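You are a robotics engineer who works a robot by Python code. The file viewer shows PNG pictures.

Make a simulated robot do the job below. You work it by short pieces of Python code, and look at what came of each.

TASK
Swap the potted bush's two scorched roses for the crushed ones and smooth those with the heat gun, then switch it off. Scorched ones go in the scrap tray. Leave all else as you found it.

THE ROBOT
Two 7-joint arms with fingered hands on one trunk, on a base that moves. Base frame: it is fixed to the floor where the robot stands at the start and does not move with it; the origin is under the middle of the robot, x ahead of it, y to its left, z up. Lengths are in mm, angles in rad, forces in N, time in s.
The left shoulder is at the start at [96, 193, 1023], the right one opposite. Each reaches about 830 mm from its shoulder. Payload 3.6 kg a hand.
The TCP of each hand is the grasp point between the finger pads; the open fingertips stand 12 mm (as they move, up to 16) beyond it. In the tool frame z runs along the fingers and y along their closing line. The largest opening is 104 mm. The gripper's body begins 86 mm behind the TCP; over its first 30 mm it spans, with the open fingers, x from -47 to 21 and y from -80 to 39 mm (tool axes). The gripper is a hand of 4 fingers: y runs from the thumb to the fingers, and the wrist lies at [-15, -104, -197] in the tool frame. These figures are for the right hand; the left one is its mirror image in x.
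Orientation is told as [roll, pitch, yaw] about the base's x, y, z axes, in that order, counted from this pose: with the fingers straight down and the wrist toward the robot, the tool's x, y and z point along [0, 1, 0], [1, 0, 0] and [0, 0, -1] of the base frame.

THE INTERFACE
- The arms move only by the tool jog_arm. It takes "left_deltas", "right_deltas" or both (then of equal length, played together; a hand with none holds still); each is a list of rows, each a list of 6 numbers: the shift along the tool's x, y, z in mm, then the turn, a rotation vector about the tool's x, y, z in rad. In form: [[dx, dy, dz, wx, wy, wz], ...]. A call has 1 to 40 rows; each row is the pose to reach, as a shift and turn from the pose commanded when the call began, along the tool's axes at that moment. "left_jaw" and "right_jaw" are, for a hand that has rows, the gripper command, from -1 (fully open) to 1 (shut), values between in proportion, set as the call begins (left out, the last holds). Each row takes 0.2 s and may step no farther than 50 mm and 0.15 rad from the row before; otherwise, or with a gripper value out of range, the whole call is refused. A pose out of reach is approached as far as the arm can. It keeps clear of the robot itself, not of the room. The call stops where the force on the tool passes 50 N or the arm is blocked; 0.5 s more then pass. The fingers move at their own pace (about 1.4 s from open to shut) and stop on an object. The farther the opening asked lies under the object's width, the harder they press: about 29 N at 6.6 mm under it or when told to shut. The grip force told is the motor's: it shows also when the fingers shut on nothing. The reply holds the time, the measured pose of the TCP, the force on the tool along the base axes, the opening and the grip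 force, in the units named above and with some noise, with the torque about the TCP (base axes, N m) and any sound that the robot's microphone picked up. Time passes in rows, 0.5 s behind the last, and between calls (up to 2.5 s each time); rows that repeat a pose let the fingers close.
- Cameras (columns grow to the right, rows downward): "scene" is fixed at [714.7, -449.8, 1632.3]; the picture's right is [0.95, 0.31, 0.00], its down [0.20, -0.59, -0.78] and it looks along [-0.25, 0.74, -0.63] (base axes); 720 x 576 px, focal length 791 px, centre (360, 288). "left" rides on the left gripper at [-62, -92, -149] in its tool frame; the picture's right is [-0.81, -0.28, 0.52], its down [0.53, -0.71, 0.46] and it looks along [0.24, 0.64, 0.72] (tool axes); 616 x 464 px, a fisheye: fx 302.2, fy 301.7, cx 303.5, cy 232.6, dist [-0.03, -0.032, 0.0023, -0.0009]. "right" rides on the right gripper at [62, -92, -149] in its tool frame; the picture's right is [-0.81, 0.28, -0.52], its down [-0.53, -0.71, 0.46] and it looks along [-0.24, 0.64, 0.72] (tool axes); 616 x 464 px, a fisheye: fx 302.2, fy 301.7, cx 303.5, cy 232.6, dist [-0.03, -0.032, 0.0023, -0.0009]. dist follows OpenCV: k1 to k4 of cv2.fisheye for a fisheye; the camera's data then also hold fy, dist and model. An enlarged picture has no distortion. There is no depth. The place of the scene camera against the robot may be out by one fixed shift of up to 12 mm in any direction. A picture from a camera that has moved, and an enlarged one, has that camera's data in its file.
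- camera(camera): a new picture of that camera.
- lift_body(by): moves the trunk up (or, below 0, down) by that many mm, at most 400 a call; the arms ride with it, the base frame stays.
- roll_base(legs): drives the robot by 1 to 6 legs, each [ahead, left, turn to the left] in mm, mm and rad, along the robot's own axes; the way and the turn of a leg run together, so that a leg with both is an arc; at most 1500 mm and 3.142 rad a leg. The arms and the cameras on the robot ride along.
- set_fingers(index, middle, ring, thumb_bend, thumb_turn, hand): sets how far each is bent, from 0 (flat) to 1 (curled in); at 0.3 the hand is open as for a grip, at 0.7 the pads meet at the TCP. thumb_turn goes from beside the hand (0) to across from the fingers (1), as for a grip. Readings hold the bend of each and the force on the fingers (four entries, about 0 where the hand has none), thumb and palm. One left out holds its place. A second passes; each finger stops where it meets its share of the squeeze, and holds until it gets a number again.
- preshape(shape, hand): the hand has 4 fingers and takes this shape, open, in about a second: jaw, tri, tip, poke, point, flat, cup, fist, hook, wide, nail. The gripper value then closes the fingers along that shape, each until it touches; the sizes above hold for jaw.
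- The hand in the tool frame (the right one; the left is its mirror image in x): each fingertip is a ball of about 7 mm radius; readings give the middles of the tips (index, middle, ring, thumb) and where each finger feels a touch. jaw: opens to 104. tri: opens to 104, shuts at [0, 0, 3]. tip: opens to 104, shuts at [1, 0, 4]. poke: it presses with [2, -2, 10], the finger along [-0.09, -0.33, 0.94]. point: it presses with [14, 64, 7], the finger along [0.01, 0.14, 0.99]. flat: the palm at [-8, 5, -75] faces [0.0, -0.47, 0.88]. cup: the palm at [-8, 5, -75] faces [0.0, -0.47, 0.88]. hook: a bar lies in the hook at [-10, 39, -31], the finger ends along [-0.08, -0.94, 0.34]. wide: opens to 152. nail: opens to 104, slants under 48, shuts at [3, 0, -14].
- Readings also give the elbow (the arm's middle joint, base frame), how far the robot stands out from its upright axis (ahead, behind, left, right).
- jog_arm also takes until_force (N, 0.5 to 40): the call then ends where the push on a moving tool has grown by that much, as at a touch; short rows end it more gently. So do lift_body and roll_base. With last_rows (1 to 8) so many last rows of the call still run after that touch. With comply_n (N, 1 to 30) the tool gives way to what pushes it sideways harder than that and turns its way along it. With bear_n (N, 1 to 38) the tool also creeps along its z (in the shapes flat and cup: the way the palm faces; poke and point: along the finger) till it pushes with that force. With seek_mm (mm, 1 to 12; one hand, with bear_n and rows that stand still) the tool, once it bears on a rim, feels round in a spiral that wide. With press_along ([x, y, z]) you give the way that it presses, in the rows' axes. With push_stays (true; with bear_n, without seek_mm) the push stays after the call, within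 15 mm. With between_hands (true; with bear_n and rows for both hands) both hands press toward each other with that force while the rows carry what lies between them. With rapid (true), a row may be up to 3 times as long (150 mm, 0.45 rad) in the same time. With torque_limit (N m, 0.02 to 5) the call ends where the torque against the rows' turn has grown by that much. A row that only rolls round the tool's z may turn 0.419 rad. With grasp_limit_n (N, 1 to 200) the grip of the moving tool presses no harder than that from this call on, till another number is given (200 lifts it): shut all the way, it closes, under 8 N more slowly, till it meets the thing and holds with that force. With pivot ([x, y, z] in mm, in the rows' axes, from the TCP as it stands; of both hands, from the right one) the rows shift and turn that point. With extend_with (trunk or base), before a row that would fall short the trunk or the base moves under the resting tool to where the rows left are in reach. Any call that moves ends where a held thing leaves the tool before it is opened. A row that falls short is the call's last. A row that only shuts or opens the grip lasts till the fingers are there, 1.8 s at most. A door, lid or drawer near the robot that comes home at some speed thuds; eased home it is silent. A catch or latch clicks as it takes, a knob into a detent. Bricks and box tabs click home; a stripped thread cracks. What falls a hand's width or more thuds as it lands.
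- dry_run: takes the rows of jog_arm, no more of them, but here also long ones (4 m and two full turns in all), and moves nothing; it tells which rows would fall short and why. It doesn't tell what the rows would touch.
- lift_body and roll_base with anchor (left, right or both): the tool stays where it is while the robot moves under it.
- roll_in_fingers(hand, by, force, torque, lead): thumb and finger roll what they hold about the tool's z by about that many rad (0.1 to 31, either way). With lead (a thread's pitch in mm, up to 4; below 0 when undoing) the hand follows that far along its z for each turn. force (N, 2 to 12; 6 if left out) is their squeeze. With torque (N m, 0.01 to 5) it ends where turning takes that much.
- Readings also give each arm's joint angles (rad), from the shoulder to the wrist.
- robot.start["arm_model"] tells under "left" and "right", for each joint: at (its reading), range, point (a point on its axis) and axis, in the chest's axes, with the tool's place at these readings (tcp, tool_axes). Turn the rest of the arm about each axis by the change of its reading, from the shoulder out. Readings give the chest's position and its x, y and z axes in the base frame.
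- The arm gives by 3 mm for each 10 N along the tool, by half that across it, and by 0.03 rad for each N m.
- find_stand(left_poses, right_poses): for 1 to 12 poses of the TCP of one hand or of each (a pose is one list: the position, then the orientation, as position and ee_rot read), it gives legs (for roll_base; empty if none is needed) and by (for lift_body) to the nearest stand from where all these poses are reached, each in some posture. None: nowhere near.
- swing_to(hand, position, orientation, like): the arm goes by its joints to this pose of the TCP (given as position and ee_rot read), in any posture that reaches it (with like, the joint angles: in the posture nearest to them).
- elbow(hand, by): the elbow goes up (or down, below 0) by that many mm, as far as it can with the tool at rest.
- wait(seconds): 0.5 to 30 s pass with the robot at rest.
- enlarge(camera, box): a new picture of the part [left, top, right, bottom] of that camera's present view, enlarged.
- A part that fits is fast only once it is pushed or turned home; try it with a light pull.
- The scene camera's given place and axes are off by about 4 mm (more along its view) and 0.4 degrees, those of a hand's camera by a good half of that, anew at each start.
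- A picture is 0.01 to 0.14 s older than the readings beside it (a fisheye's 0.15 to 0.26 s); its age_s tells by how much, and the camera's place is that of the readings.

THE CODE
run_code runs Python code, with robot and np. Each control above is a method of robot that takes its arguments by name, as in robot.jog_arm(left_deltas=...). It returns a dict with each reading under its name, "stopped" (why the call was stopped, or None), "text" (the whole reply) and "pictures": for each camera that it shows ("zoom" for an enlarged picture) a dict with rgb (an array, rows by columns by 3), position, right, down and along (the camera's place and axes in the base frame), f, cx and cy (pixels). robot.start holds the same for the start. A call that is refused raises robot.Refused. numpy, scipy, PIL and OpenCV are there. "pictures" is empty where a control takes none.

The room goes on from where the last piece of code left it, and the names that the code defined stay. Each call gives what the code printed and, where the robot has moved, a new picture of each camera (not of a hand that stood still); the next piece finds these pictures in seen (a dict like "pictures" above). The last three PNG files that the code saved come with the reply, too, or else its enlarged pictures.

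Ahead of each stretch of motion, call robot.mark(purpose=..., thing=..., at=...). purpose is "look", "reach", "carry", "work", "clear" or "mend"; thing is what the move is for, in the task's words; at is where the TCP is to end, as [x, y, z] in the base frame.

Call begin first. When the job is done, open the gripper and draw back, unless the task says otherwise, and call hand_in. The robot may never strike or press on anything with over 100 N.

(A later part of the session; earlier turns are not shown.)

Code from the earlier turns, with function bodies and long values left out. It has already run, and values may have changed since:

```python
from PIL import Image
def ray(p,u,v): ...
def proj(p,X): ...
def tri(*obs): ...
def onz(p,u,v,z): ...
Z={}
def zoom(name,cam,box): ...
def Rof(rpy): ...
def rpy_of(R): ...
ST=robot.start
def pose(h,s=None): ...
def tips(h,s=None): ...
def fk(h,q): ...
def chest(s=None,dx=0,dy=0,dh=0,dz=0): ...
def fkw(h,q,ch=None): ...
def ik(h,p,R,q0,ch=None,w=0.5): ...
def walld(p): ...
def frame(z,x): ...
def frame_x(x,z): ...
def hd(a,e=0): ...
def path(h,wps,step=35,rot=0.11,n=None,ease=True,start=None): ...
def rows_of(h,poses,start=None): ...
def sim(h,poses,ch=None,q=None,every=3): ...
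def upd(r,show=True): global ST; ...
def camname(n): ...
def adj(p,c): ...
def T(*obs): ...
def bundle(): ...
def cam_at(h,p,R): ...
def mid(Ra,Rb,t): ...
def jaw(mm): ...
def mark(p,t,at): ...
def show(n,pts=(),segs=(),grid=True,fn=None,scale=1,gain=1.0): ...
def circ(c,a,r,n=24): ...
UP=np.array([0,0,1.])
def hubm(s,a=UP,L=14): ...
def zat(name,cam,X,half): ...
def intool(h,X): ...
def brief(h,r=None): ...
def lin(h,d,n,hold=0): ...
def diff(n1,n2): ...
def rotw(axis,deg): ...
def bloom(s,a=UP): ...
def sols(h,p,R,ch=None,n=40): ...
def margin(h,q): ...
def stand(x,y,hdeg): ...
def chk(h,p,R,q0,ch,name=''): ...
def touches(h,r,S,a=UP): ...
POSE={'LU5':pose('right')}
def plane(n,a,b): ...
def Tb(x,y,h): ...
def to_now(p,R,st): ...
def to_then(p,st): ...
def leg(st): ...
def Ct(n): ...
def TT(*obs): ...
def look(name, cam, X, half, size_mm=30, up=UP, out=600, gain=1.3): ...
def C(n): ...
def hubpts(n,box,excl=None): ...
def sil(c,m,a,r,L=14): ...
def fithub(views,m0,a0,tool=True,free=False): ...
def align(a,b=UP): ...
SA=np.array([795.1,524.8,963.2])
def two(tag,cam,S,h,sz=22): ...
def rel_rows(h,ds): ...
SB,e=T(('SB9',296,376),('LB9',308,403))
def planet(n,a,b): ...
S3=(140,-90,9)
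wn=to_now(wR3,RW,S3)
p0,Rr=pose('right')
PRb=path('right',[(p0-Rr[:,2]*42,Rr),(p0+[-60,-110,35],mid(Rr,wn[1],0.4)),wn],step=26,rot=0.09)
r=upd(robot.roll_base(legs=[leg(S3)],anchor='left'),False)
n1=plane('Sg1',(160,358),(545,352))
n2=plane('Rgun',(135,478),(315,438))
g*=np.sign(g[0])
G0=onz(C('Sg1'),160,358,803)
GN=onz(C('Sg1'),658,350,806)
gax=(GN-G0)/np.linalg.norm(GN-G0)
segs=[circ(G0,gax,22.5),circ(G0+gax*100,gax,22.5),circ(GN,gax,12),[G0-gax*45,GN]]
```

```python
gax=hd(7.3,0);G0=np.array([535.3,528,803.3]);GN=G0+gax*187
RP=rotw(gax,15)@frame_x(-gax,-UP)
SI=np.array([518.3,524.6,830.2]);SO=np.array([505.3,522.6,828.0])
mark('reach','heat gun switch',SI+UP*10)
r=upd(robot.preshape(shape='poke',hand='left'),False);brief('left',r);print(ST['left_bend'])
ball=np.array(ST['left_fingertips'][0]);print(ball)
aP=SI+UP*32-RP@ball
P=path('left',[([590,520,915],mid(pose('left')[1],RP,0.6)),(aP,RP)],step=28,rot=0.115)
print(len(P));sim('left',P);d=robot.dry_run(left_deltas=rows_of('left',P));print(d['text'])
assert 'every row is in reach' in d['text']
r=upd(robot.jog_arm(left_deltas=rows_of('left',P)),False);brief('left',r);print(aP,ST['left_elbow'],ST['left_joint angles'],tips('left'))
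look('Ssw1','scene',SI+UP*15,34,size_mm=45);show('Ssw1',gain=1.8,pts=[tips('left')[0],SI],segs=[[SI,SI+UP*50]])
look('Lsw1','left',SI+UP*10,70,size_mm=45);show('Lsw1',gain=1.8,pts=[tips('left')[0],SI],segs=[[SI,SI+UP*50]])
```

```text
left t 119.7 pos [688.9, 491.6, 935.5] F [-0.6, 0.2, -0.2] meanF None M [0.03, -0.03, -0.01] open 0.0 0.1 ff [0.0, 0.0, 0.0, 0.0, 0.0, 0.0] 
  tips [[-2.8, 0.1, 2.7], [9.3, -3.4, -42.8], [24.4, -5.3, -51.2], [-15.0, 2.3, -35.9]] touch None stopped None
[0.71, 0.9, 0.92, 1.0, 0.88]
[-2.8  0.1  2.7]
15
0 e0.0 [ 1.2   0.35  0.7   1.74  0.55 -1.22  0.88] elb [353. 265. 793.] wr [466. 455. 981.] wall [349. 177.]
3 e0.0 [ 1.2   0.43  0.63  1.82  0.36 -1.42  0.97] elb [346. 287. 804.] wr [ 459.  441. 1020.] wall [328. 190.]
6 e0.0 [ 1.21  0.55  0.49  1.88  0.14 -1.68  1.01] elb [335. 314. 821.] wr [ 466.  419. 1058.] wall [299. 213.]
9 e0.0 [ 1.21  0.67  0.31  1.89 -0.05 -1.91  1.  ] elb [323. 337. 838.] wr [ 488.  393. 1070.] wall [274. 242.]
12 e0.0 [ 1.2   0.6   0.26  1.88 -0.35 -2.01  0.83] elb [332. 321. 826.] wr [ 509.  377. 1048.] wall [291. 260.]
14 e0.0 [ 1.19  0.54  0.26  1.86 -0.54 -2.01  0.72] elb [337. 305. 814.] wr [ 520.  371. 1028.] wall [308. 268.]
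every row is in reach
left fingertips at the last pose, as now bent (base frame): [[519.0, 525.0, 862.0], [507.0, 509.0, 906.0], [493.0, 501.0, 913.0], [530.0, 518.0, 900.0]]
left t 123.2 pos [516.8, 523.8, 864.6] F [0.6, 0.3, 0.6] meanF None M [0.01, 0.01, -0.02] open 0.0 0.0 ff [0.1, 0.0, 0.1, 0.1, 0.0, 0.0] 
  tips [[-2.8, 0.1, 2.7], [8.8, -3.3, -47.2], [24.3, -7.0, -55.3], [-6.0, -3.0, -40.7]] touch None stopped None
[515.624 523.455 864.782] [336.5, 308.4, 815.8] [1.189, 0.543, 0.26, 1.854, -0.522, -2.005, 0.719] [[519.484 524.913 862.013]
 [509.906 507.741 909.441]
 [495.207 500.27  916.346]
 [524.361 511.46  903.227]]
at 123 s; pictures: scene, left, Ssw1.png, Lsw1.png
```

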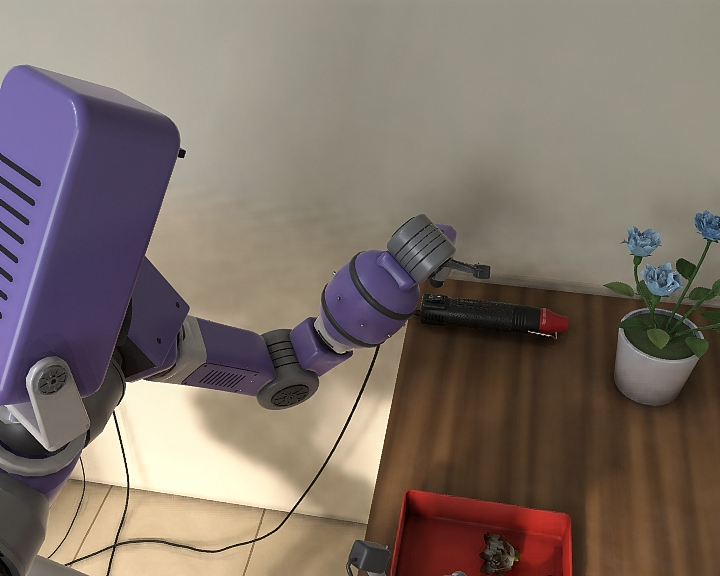

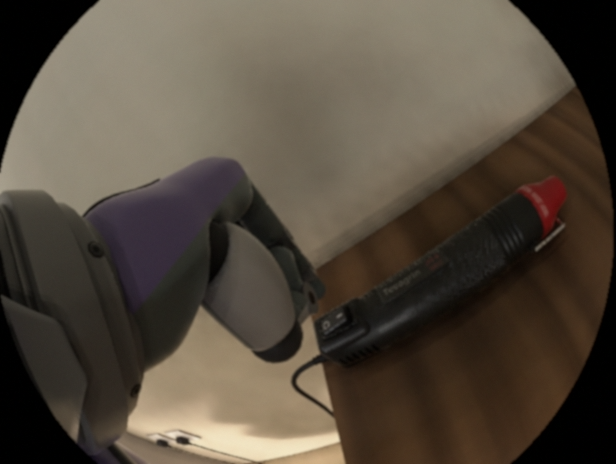

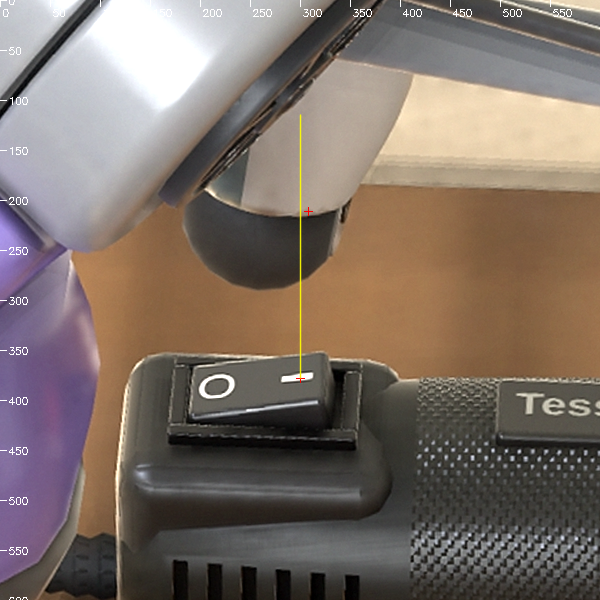

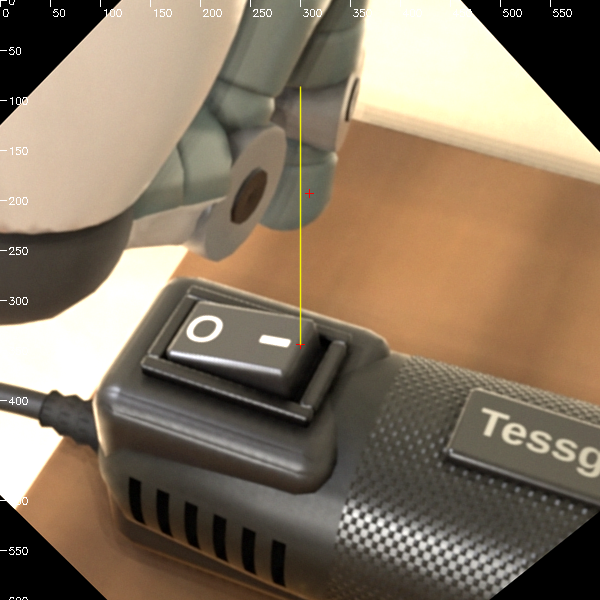

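```python
off=np.array([-1.2,-0.2,0])
ds=[off+[0,0,-z] for z in (8,15,20,23,25,27,29,31,32.5)]+[off+[0,0,-20],off+[0,0,-5]]
mark('work','heat gun switch',pose('left')[0]+[0,0,-29])
r=upd(robot.jog_arm(left_deltas=rel_rows('left',ds),until_force=8,last_rows=2),False);brief('left',r)
look('Lsw2','left',SI+UP*10,70,size_mm=45);show('Lsw2',gain=1.8)
look('Ssw2','scene',SI+UP*15,34,size_mm=45);show('Ssw2',gain=1.8)
```

```text
left t 126.7 pos [514.4, 524.8, 861.4] F [-0.4, 0.7, -1.1] meanF None M [0.0, 0.02, -0.01] open 0.0 0.1 ff [0.0, 0.0, 0.0, 0.1, 0.1, 0.1] 
  tips [[-2.0, 0.6, 2.8], [8.8, -3.3, -47.2], [24.3, -7.0, -55.3], [-6.0, -3.0, -40.7]] touch None stopped None
  >> heard: click
at 127 s; pictures: scene, left, Lsw2.png, Ssw2.png
```

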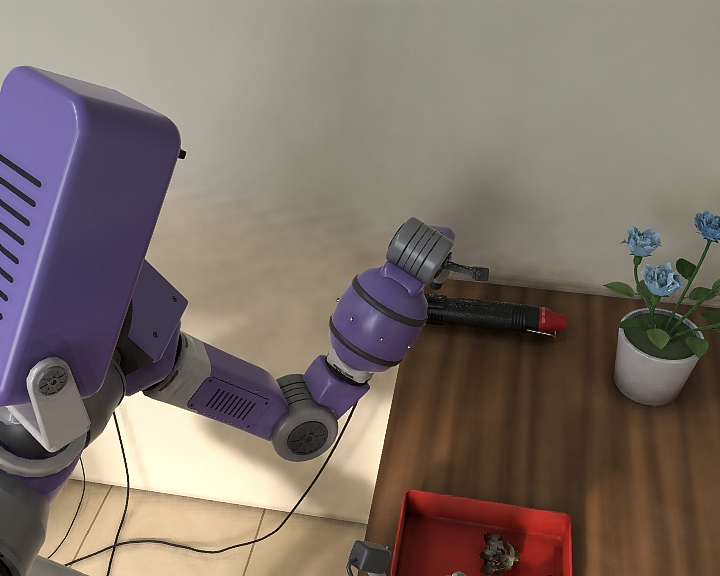

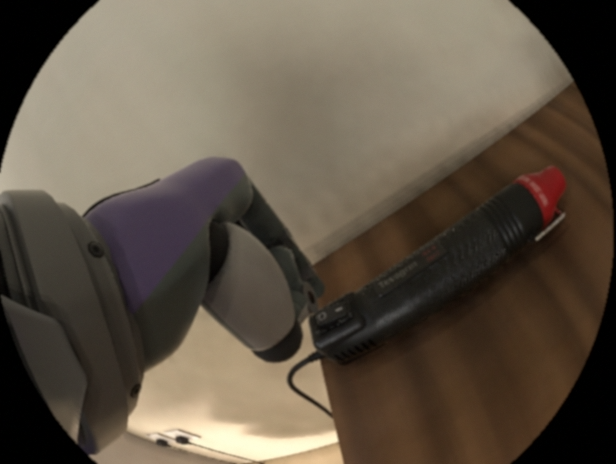

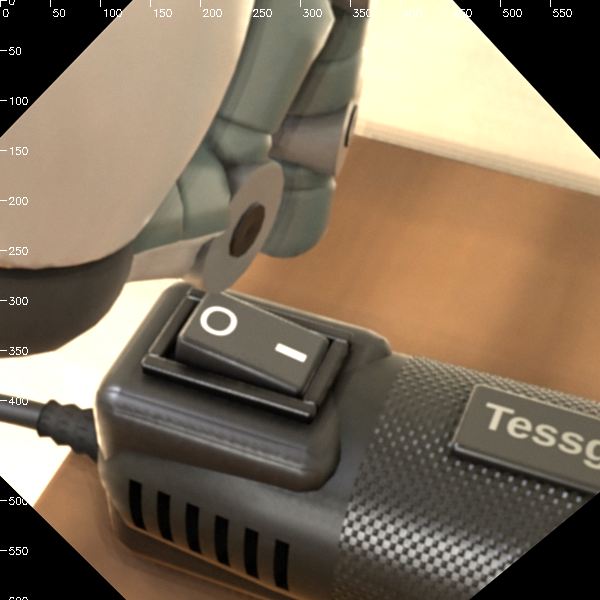

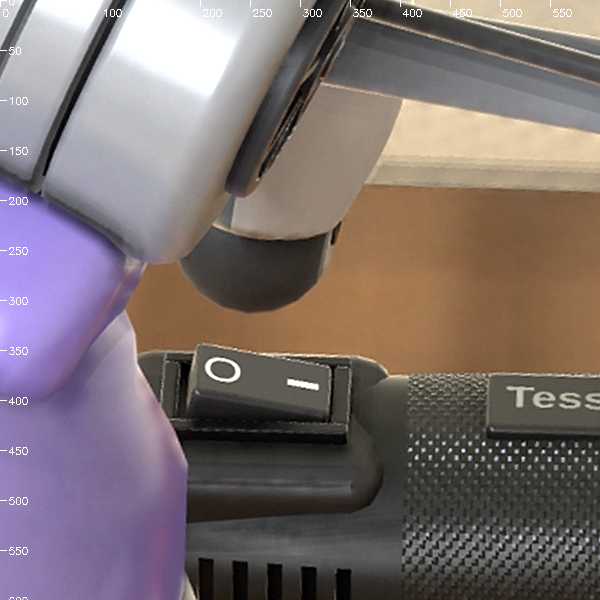

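```python
print(r['text'].split('\n')[-1],ST['left_elbow'],ST['left_joint angles'])
look('Sg2','scene',[610,535,803],90,size_mm=135,out=720);show('Sg2',gain=1.8,segs=[[G0-gax*45,GN],circ(G0+gax*100,gax,22.5),circ(GN,gax,12)])
RG=rotw(gax,3)@frame_x(-gax,-UP)
gG=G0+gax*64+[0,0.8,-3]
P=path('left',[(gG+[-12,-2,58],RG),(gG+[0,0,30],RG),(gG,RG)],step=22,rot=0.1)
sim('left',P,every=2);d=robot.dry_run(left_deltas=rows_of('left',P));print(d['text'])
assert 'every row is in reach' in d['text']
mark('reach','heat gun',gG)
r=upd(robot.preshape(shape='jaw',hand='left'),False);brief('left',r)
r=upd(robot.jog_arm(left_deltas=rows_of('left',P),left_jaw=jaw(76),until_force=10),False);brief('left',r);print(gG,ST['left_elbow'])
look('Lg2','left',gG,110,size_mm=70);show('Lg2',gain=1.8,pts=tips('left'),segs=[[G0-gax*45,GN],circ(G0+gax*64,gax,22.5)])
```

```text
heard: click [388.2, 238.5, 802.6] [1.295, 0.255, 0.473, 1.861, -0.831, -1.794, 0.454]
0 e0.0 [ 1.36  0.26  0.46  1.77 -0.83 -1.8   0.48] elb [403. 241. 817.] wr [ 536.  382. 1032.] wall [380. 259.]
2 e0.0 [ 1.51  0.27  0.46  1.53 -0.82 -1.8   0.54] elb [430. 248. 852.] wr [ 575.  408. 1045.] wall [377. 239.]
4 e0.0 [ 1.54  0.26  0.48  1.39 -0.8  -1.74  0.62] elb [436. 248. 859.] wr [ 598.  421. 1024.] wall [378. 228.]
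6 e0.0 [ 1.48  0.24  0.5   1.38 -0.78 -1.69  0.66] elb [427. 241. 843.] wr [598. 421. 992.] wall [383. 228.]
every row is in reach
left fingertips at the last pose, as now bent (base frame): [[601.0, 538.0, 796.0], [591.0, 530.0, 846.0], [575.0, 523.0, 853.0], [605.0, 532.0, 840.0]]
left t 127.6 pos [514.3, 524.9, 861.0] F [0.2, 0.9, 0.2] meanF None M [-0.02, -0.01, 0.01] open 96.6 0.0 ff [0.0, 0.0, 0.1, 0.2, 0.0, 0.0] 
  tips [[-6.0, 55.8, 3.5], [11.2, 54.9, 3.5], [28.3, 53.9, 1.1], [0.8, -56.6, 2.8]] touch None stopped None
left t 133.6 pos [599.7, 536.9, 799.1] F [0.2, 0.2, -0.4] meanF None M [0.0, -0.01, 0.01] open 73.8 0.0 ff [0.0, 0.1, 0.1, 0.0, 0.0, 0.1] 
  tips [[-6.2, 45.3, 4.4], [11.1, 46.4, 3.3], [26.8, 45.1, 0.1], [0.2, -45.0, 2.1]] touch None stopped None
[598.781 536.932 800.3  ] [432.7, 235.3, 845.2]
at 134 s; pictures: scene, left, Sg2.png, Lg2.png
```

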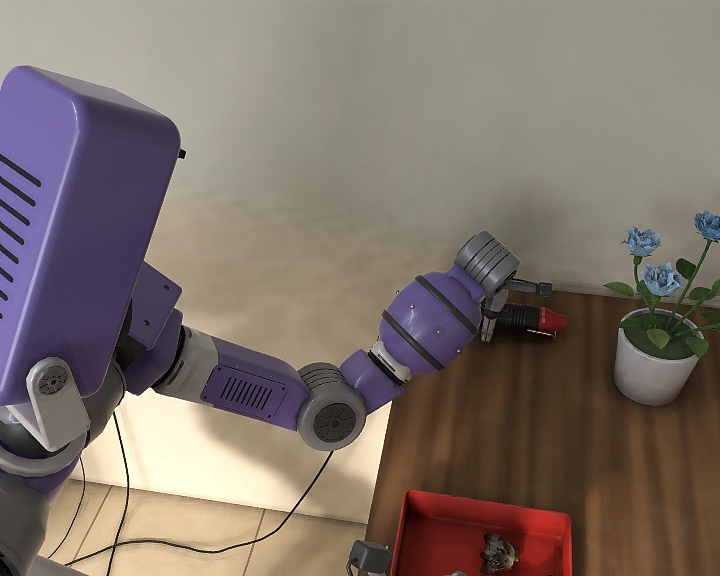

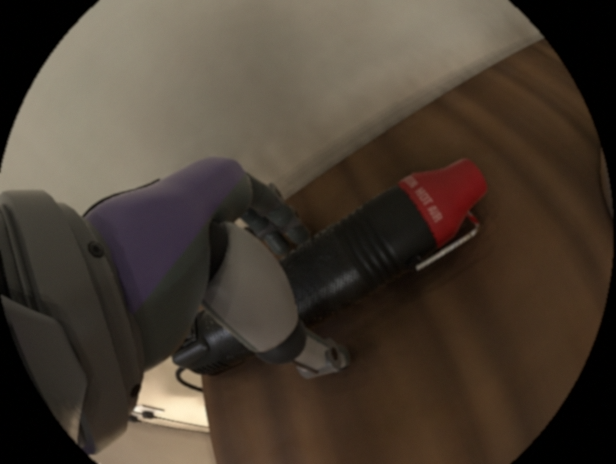

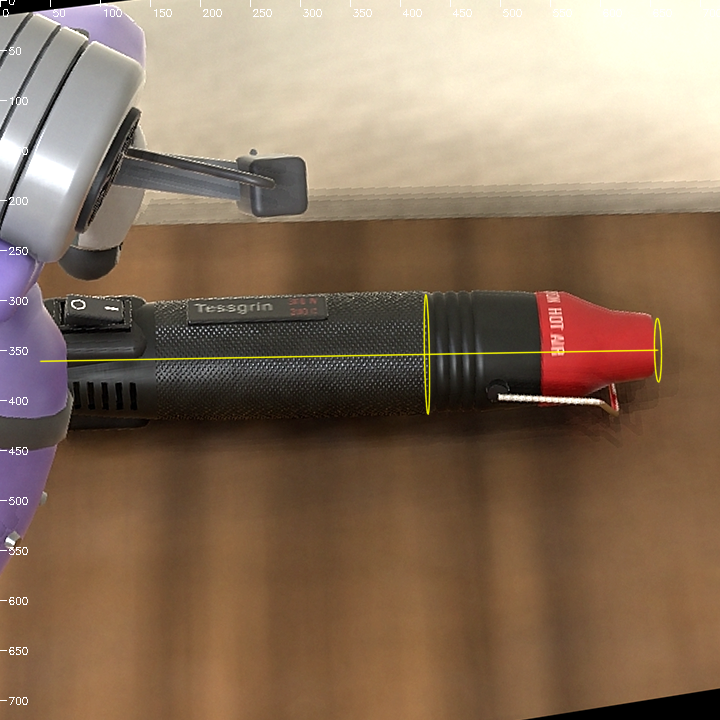

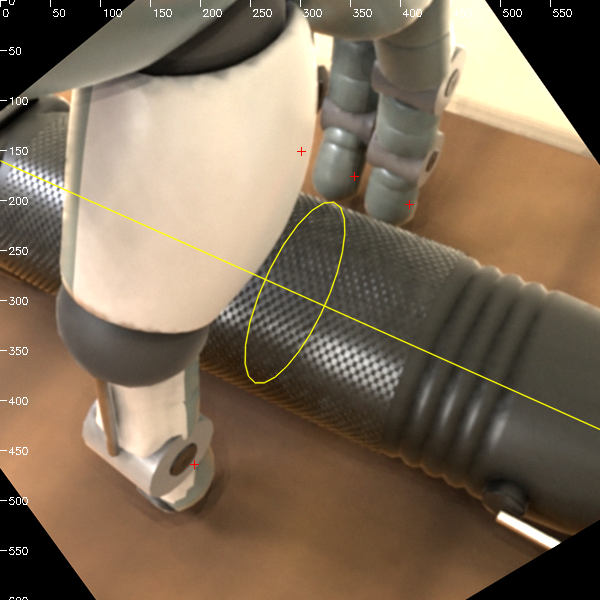

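```python
r=upd(robot.jog_arm(left_deltas=[[0]*6]*4,left_jaw=1,grasp_limit_n=26),False);brief('left',r)
gG_real=pose('left');print(gG_real[0])
mark('carry','heat gun',gG+UP*40)
r=upd(robot.jog_arm(left_deltas=lin('left',[0,0,40],4,2)),False);brief('left',r)
look('Sg3','scene',[640,540,843],90,size_mm=135,out=720);POSE['Sg3']=pose('left');show('Sg3',gain=1.8,segs=[[G0-gax*45+UP*40,GN+UP*40]])
look('Lg3','left',G0+gax*130+UP*40,120,size_mm=80);POSE['Lg3']=pose('left');show('Lg3',gain=1.8,segs=[[G0-gax*45+UP*40,GN+UP*40]])
```

```text
left t 136.0 pos [599.4, 537.4, 798.2] F [1.0, 0.7, 0.1] meanF [0.04, 0.06, 0.03] M [0.01, -0.02, 0.02] open 34.7 25.8 ff [13.8, 6.8, 3.3, 0.1, 24.2, 0.0] 
  tips [[-6.8, 25.2, 4.1], [10.5, 25.1, 3.3], [27.4, 25.4, -0.4], [-1.0, -27.3, 2.6]] touch [[-5.4, 21.2, 2.1], [10.9, 20.8, 1.9], [26.6, 20.0, -0.4], [-1.1, -22.8, 2.0]] stopped None
[599.4 537.4 798.2]
left t 137.3 pos [597.9, 535.6, 838.9] F [0.2, -0.3, -3.7] meanF [0.1, -0.59, -2.27] M [0.01, -0.1, 0.02] open 34.9 25.8 ff [13.6, 6.9, 3.3, 0.0, 24.1, 0.0] 
  tips [[-6.8, 25.2, 4.1], [10.5, 25.1, 3.3], [28.3, 25.0, -0.6], [-1.0, -27.3, 2.6]] touch [[-5.8, 20.7, 2.6], [11.4, 19.7, 1.7], [27.3, 20.1, -0.9], [-1.0, -23.5, 2.1]] stopped None
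at 137 s; pictures: scene, left, Sg3.png, Lg3.png
```

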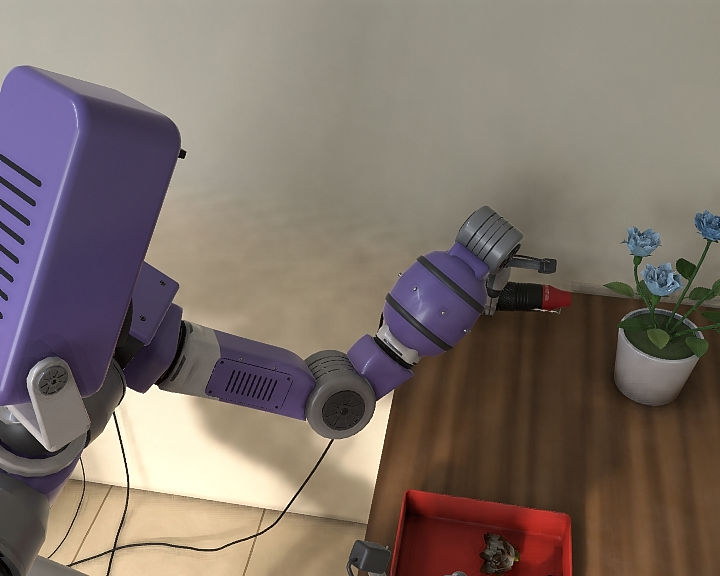

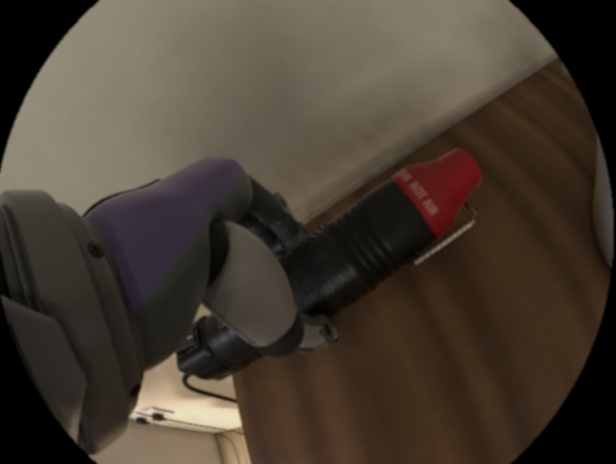

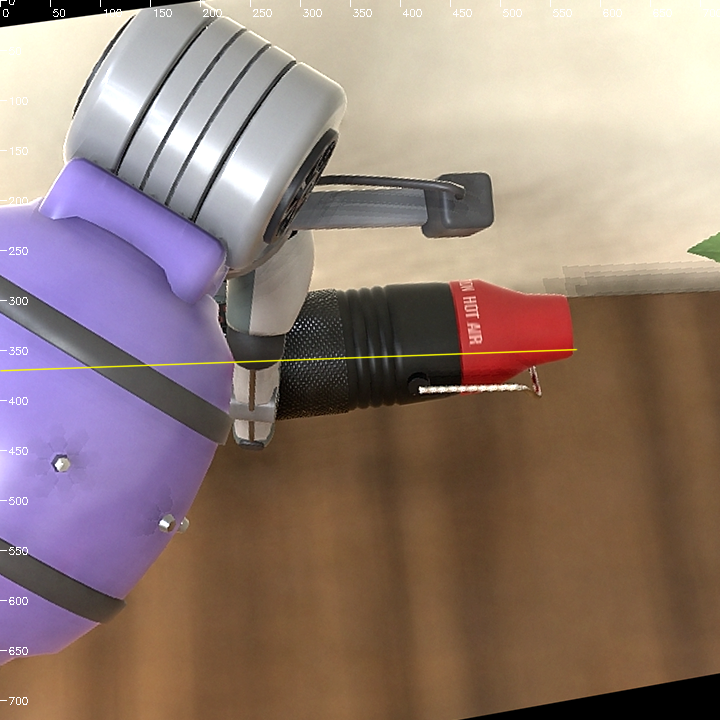

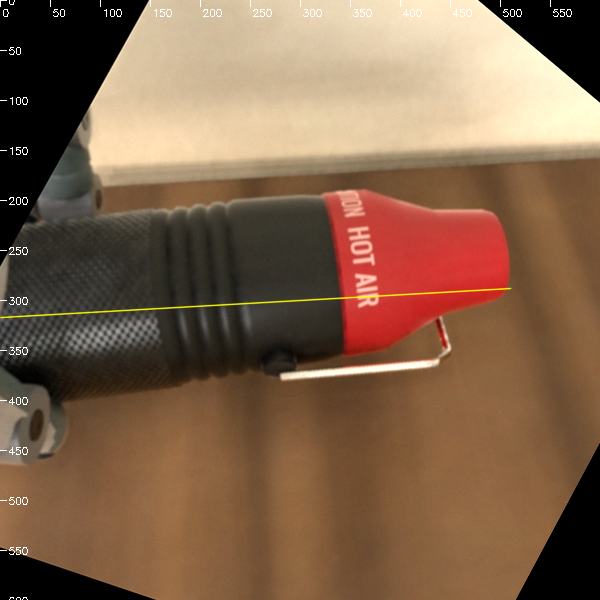

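```python
nt,e=TT(('Sg3',571,326),('Lg3',493,254));kt,e2=TT(('Sg3',345,351),('Lg3',155,300));print(nt,e,kt,e2,(nt-kt)/np.linalg.norm(nt-kt))
def ony(n,u,v,y):
    o,d=ray(Ct(n),u,v);return o+d*(y-o[1])/d[1]
print([ony(n,u,v,-1.2) for n,u,v in (('Sg3',571,326),('Lg3',493,254),('Sg3',345,351),('Lg3',155,300))])
nt=np.array([-121.,-1.2,-12.5]);at_=np.array([-1,0,-0.075]);at_/=np.linalg.norm(at_)
def gunpose(N,a,roll):
    R=rotw(a,roll)@frame_x(-a,-UP)@align(at_,np.array([-1.,0,0]));return np.array(N,float)-R@nt,R
def gunnow(): p,R=pose('left');return p+R@nt,R@at_
CA=SA+UP*30;CB=SB+UP*30
aA=hd(12,-50)
W=[gunpose([665,538,905],hd(8,-14),20),gunpose([645,512,1020],hd(10,-44),48),gunpose(CA-aA*170,aA,60)]
P=path('left',W,step=30,rot=0.1);print(len(P));sim('left',P);print(robot.dry_run(left_deltas=rows_of('left',P))['text'])
for p,R in P[::2]:
    N=p+R@nt;a=R@at_;w=CA-N;print(np.round(N),'axial %.0f off %.0f'%(w@a,np.linalg.norm(w-a*(w@a))),'rear',np.round(N-a*232))
```

```text
[-122.689   12.76    -4.697] [0.9, 0.9] [-33.849  -7.684 -17.865] [3.0, 3.0] [-0.965  0.222  0.143]
[array([-121.113,   -1.2  ,  -17.941]), array([-113.804,   -1.2  ,  -23.437]), array([-36.628,  -1.2  ,  -9.432]), array([-29.857,  -1.2  , -11.312])]
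17
0 e0.0 [ 1.55  0.24  0.47  1.43 -0.89 -1.76  0.55] elb [441. 242. 862.] wr [ 597.  410. 1038.] wall [384. 239.]
3 e0.0 [ 1.54  0.28  0.34  1.52 -1.02 -1.84  0.39] elb [436. 250. 862.] wr [ 596.  381. 1064.] wall [376. 268.]
6 e0.0 [ 1.6   0.33  0.14  1.51 -1.16 -1.86  0.19] elb [441. 261. 880.] wr [ 617.  344. 1094.] wall [366. 307.]
9 e0.0 [ 1.69  0.38 -0.04  1.51 -1.23 -1.8  -0.09] elb [448. 271. 904.] wr [ 631.  308. 1126.] wall [357. 345.]
12 e0.0 [ 1.8   0.4  -0.16  1.47 -1.23 -1.7  -0.3 ] elb [459. 276. 936.] wr [ 635.  286. 1166.] wall [353. 368.]
15 e0.0 [ 1.97  0.36 -0.23  1.3  -1.22 -1.6  -0.33] elb [476. 266. 982.] wr [ 656.  275. 1209.] wall [366. 381.]
16 e0.0 [ 2.02  0.35 -0.25  1.24 -1.22 -1.57 -0.33] elb [481. 261. 997.] wr [ 663.  272. 1222.] wall [371. 385.]
every row is in reach
left fingertips at the last pose, as now bent (base frame): [[625.0, 511.0, 1225.0], [615.0, 508.0, 1238.0], [608.0, 502.0, 1253.0], [594.0, 476.0, 1199.0]]
[708. 547. 858.] axial 87 off 137 rear [477. 519. 853.]
[685. 543. 876.] axial 97 off 130 rear [456. 515. 895.]
[667. 539. 899.] axial 103 off 123 rear [442. 509. 948.]
[661. 529. 930.] axial 100 off 109 rear [ 447.  503. 1014.]
[655. 520. 967.] axial 105 off 96 rear [ 459.  496. 1088.]
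[ 648.  513. 1007.] axial 120 off 87 rear [ 475.  486. 1159.]
[ 651.  508. 1050.] axial 142 off 65 rear [ 492.  479. 1217.]
[ 669.  505. 1090.] axial 157 off 31 rear [ 517.  475. 1262.]
[ 688.  502. 1123.] axial 170 off 0 rear [ 542.  471. 1301.]
at 137 s; pictures: scene
```

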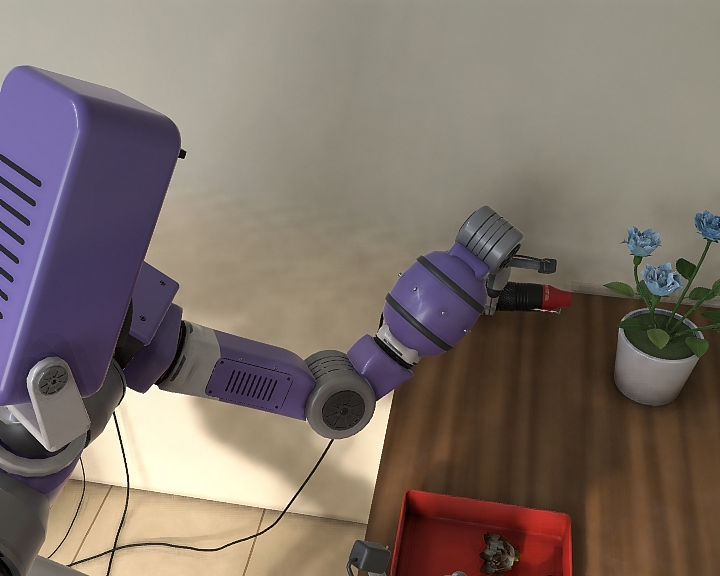

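```python
nt=np.array([-121.,0,-17]);at_=np.array([-1,0.005,-0.1]);at_/=np.linalg.norm(at_)
W=[gunpose([665,538,905],hd(8,-14),20),gunpose([645,512,1020],hd(10,-44),48),gunpose(CA-aA*170,aA,60)]
P=path('left',W,step=30,rot=0.1)
mark('work','crushed rose',W[-1][0])
r=upd(robot.jog_arm(left_deltas=rows_of('left',P)),False);brief('left',r)
N,a=gunnow();print(N,a)
look('Sa1','scene',N+a*40,120,size_mm=170,out=720);POSE['Sa1']=pose('left');show('Sa1',gain=1.4,segs=[[N-a*100,N+a*190]],pts=[N,CA])
look('Ra1','right',N+a*40,110,size_mm=170,out=720);POSE['Ra1']=pose('left');show('Ra1',gain=1.4,segs=[[N-a*100,N+a*190]],pts=[N,CA])
look('La1','left',N+a*40,130,size_mm=110,out=720);POSE['La1']=pose('left');show('La1',gain=1.4,segs=[[N-a*100,N+a*190]],pts=[N,CA])
```

```text
left t 141.4 pos [608.2, 489.2, 1217.0] F [0.2, -1.2, -2.9] meanF None M [0.02, -0.11, 0.0] open 34.0 26.2 ff [12.6, 6.9, 3.9, 0.0, 25.5, 0.0] 
  tips [[-5.0, 24.3, 4.5], [11.6, 23.1, 4.3], [27.3, 23.8, -0.3], [-1.0, -27.3, 2.6]] touch [[-4.4, 20.9, 3.2], [10.5, 20.0, 1.7], [27.1, 19.6, -0.5], [-0.2, -24.3, 1.8]] stopped None
[ 687.322  501.346 1124.684] [ 0.628  0.133 -0.766]
at 144 s; pictures: scene, left, Sa1.png, Ra1.png, La1.png
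```

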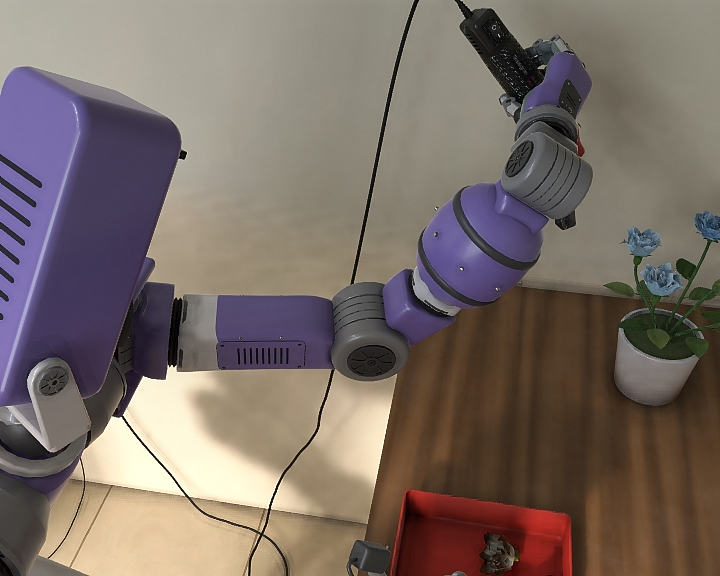

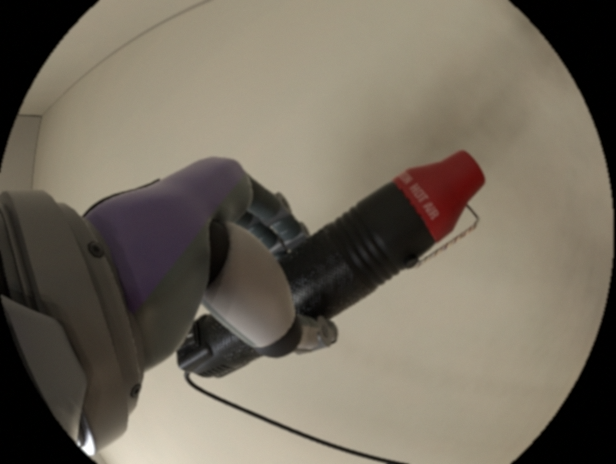

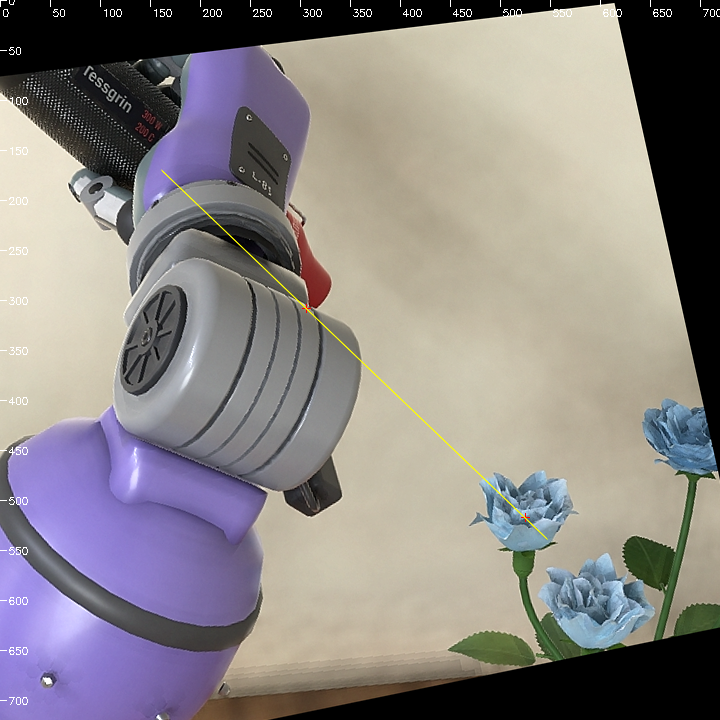

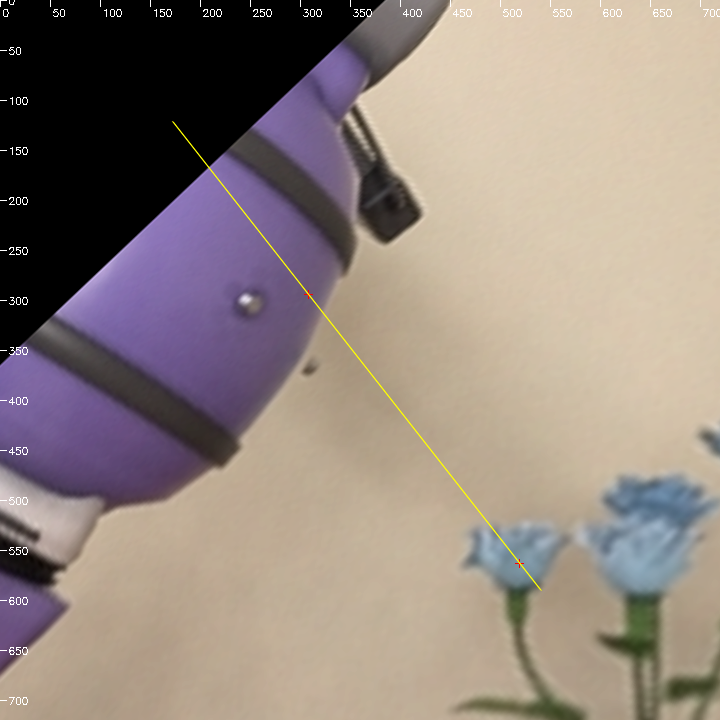

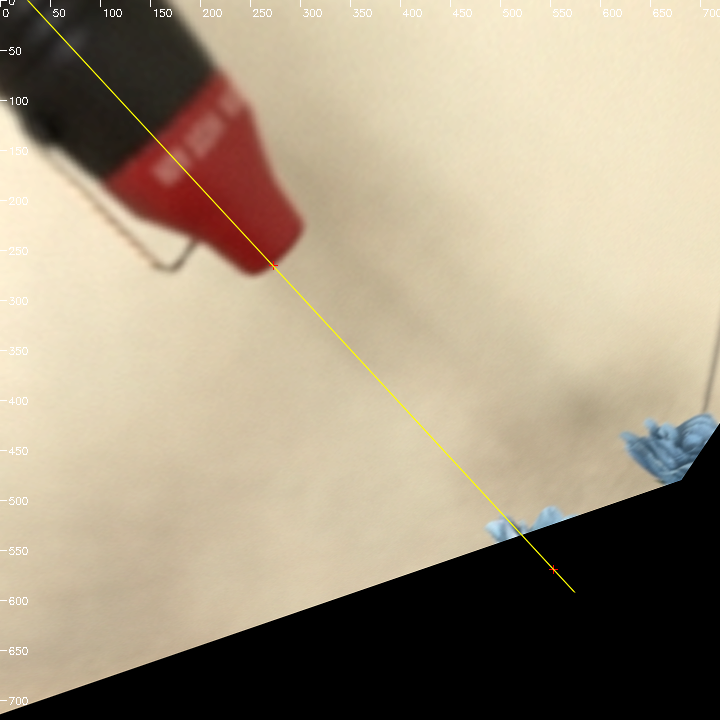

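```python
print(TT(('Sg3',571,326),('Sa1',318,297),('La1',274,246)),TT(('Sa1',318,297),('La1',274,246)))
look('Sa2','scene',N-a*185,60,size_mm=70);POSE['Sa2']=pose('left');show('Sa2',gain=1.8,segs=[[N-a*240,N]])
def cmp(tag,S,ref,cam='scene',gain=1.25):
    n=cam[0].upper()+tag;look(n,cam,S+UP*30,32 if cam=='scene' else 22,size_mm=40)
    im=np.hstack([Z[ref]['rgb'],Z[n]['rgb']]);Image.fromarray(np.clip(im*gain,0,255).astype(np.uint8)).save('cmp'+n+'.png');print(n,stats(n),'ref',stats(ref))
def stats(n):
    im=Z[n]['rgb'].astype(float);yy,xx=np.mgrid[:600,:600];m=(im[...,2]>im[...,0]+6)&(np.hypot(xx-300,yy-270)<215)
    bg=np.median(im[(im[...,0]>im[...,2]+8)&(im[...,0]>im[...,1])&(im.sum(2)>200)],axis=0)
    c=im[m].mean(0);return int(m.sum()),np.round(c,1),'sat %.3f'%((c[2]-c[0])/c[2]),'bg',np.round(bg)
cmp('hA1',SA,'SAref')
```

```text
(array([-122.706,    8.553,  -11.667]), [1.8, 3.4, 2.4]) (array([-119.587,    5.982,  -18.116]), [2.5, 2.5])
ShA1 (76670, array([ 89.9, 110.4, 124.2]), 'sat 0.276', 'bg', array([139., 133., 119.])) ref (76799, array([ 96.3, 118.3, 133.4]), 'sat 0.278', 'bg', array([145., 140., 126.]))
at 144 s; pictures: Sa2.png, cmpShA1.png
```

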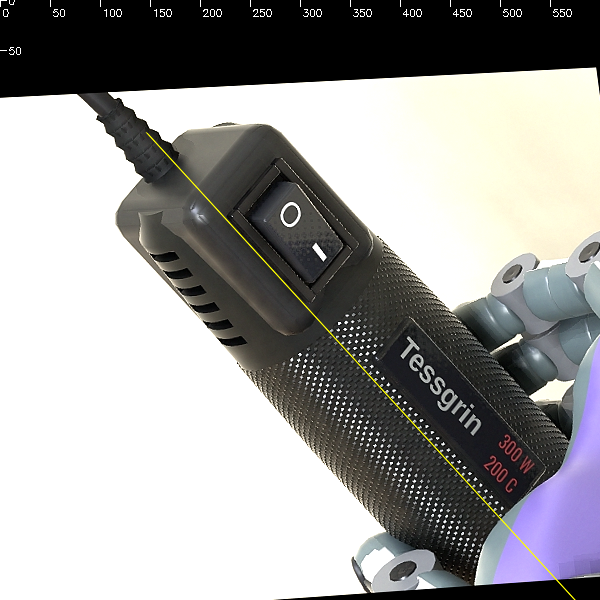

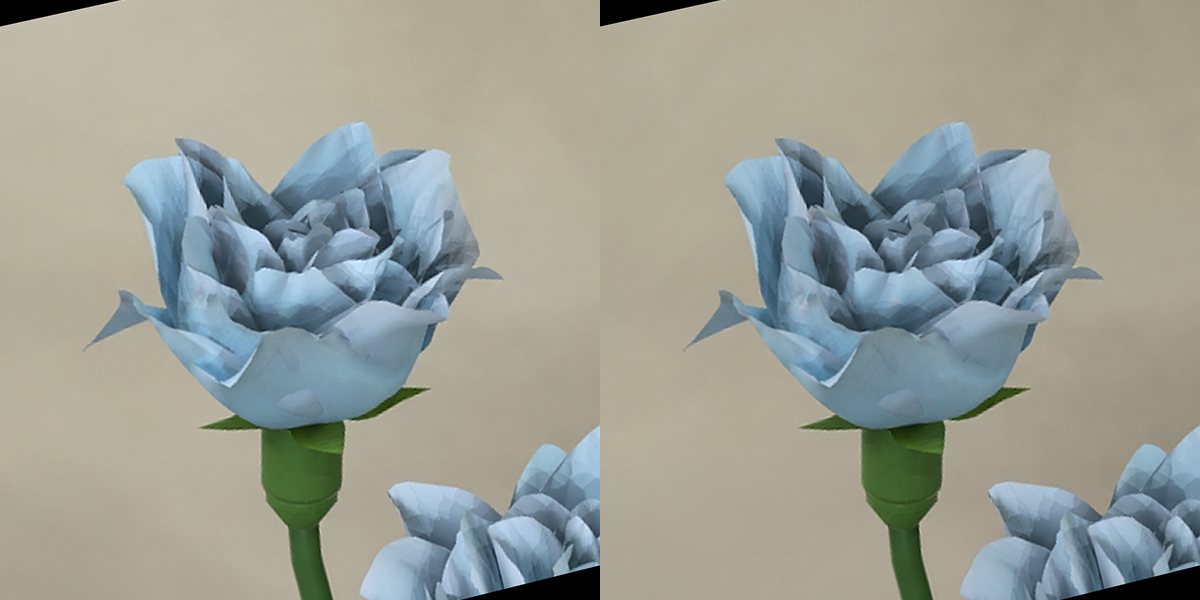

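```python
nt=np.array([-121.,6.5,-15]);at_=np.array([-1,0.032,-0.09]);at_/=np.linalg.norm(at_)
def heat(Cc,a,d,roll=60,hold=0,step=15):
    w=gunpose(Cc-a*d,a,roll);P=path('left',[w],step=step,rot=0.08);P=P+[P[-1]]*hold
    mark('work','crushed rose',w[0]);r=upd(robot.jog_arm(left_deltas=rows_of('left',P)),False);brief('left',r)
    N,aa=gunnow();v=Cc-N;print('axial %.0f off %.1f'%(v@aa,np.linalg.norm(v-aa*(v@aa))));return r
r=heat(CA,aA,130,hold=5)
cmp('hA2',SA,'SAref')
```

```text
left t 145.8 pos [634.2, 496.1, 1182.5] F [-0.4, 0.4, -3.1] meanF [-0.19, 0.23, -2.96] M [0.02, -0.1, 0.01] open 33.4 25.6 ff [12.6, 6.6, 3.7, 0.0, 25.0, 0.1] 
  tips [[-7.9, 23.9, 4.3], [11.6, 23.1, 4.3], [27.2, 24.5, 0.3], [-0.2, -27.9, 2.3]] touch [[-7.0, 19.9, 2.7], [11.0, 20.0, 2.2], [27.4, 19.2, -1.2], [0.0, -23.9, 1.9]] stopped None
axial 128 off 3.5
ShA2 (76736, array([ 88.4, 108.6, 122. ]), 'sat 0.275', 'bg', array([139., 133., 119.])) ref (76799, array([ 96.3, 118.3, 133.4]), 'sat 0.278', 'bg', array([145., 140., 126.]))
at 146 s; pictures: scene, left, cmpShA2.png
```

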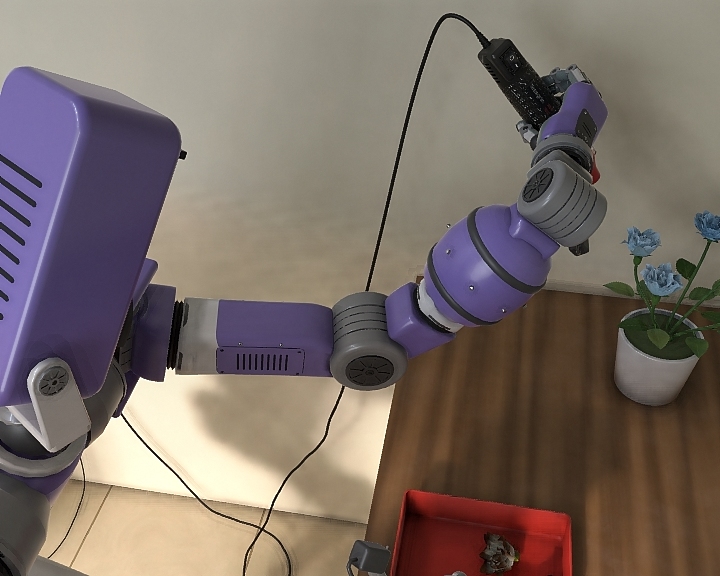

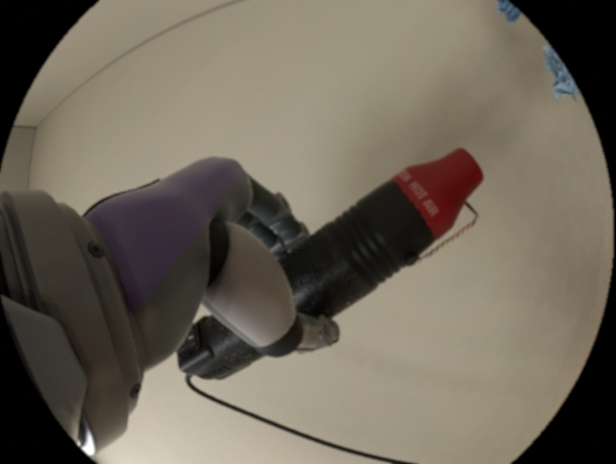

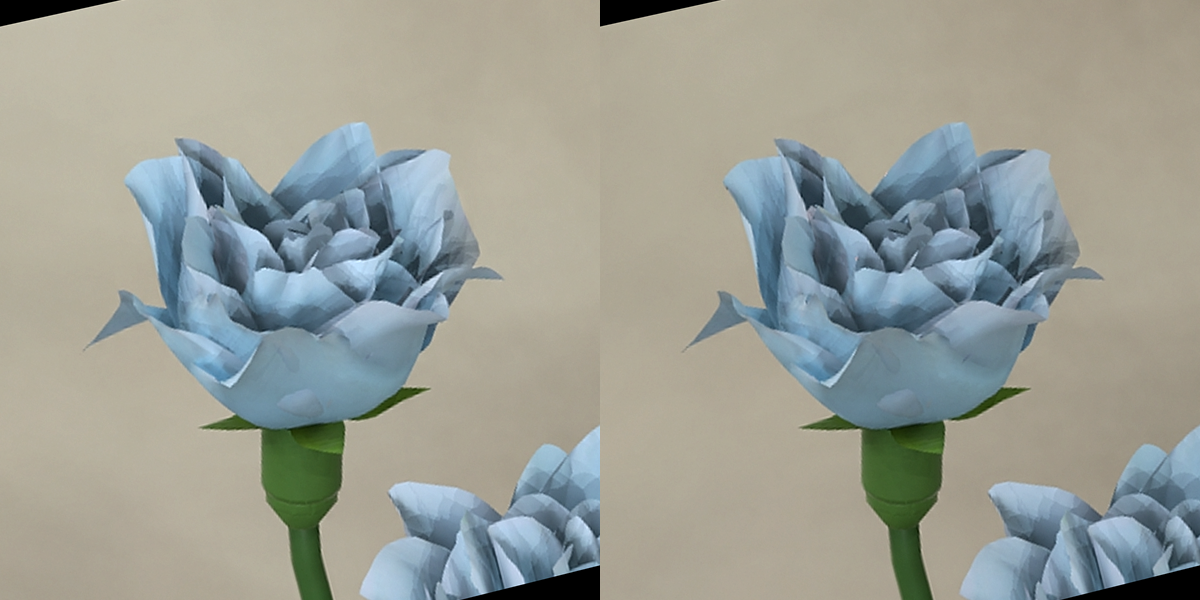

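```python
r=upd(robot.wait(seconds=4),False);brief('left',r)
cmp('hA3',SA,'SAref')
N,a=gunnow();look('La3','left',N+a*55,130,size_mm=110,out=720);POSE['La3']=pose('left');show('La3',gain=1.4,segs=[[N-a*100,N+a*150]],pts=[N,CA])
```

```text
left t 150.3 pos [634.1, 496.2, 1182.5] F [-1.0, -0.7, -2.9] meanF [0.02, 0.2, -2.87] M [0.0, -0.13, 0.01] open 33.4 26.6 ff [13.4, 6.5, 3.5, 0.0, 25.5, 0.1] 
  tips [[-7.9, 23.9, 4.3], [11.6, 23.1, 4.3], [27.2, 24.5, 0.3], [-1.4, -28.2, 2.5]] touch [[-6.4, 20.5, 3.1], [11.5, 20.0, 2.3], [27.4, 20.0, -1.5], [-0.3, -24.0, 1.5]] stopped None
ShA3 (78066, array([ 88.5, 108.5, 122. ]), 'sat 0.275', 'bg', array([138., 133., 119.])) ref (76799, array([ 96.3, 118.3, 133.4]), 'sat 0.278', 'bg', array([145., 140., 126.]))
at 150 s; pictures: scene, cmpShA3.png, La3.png
```

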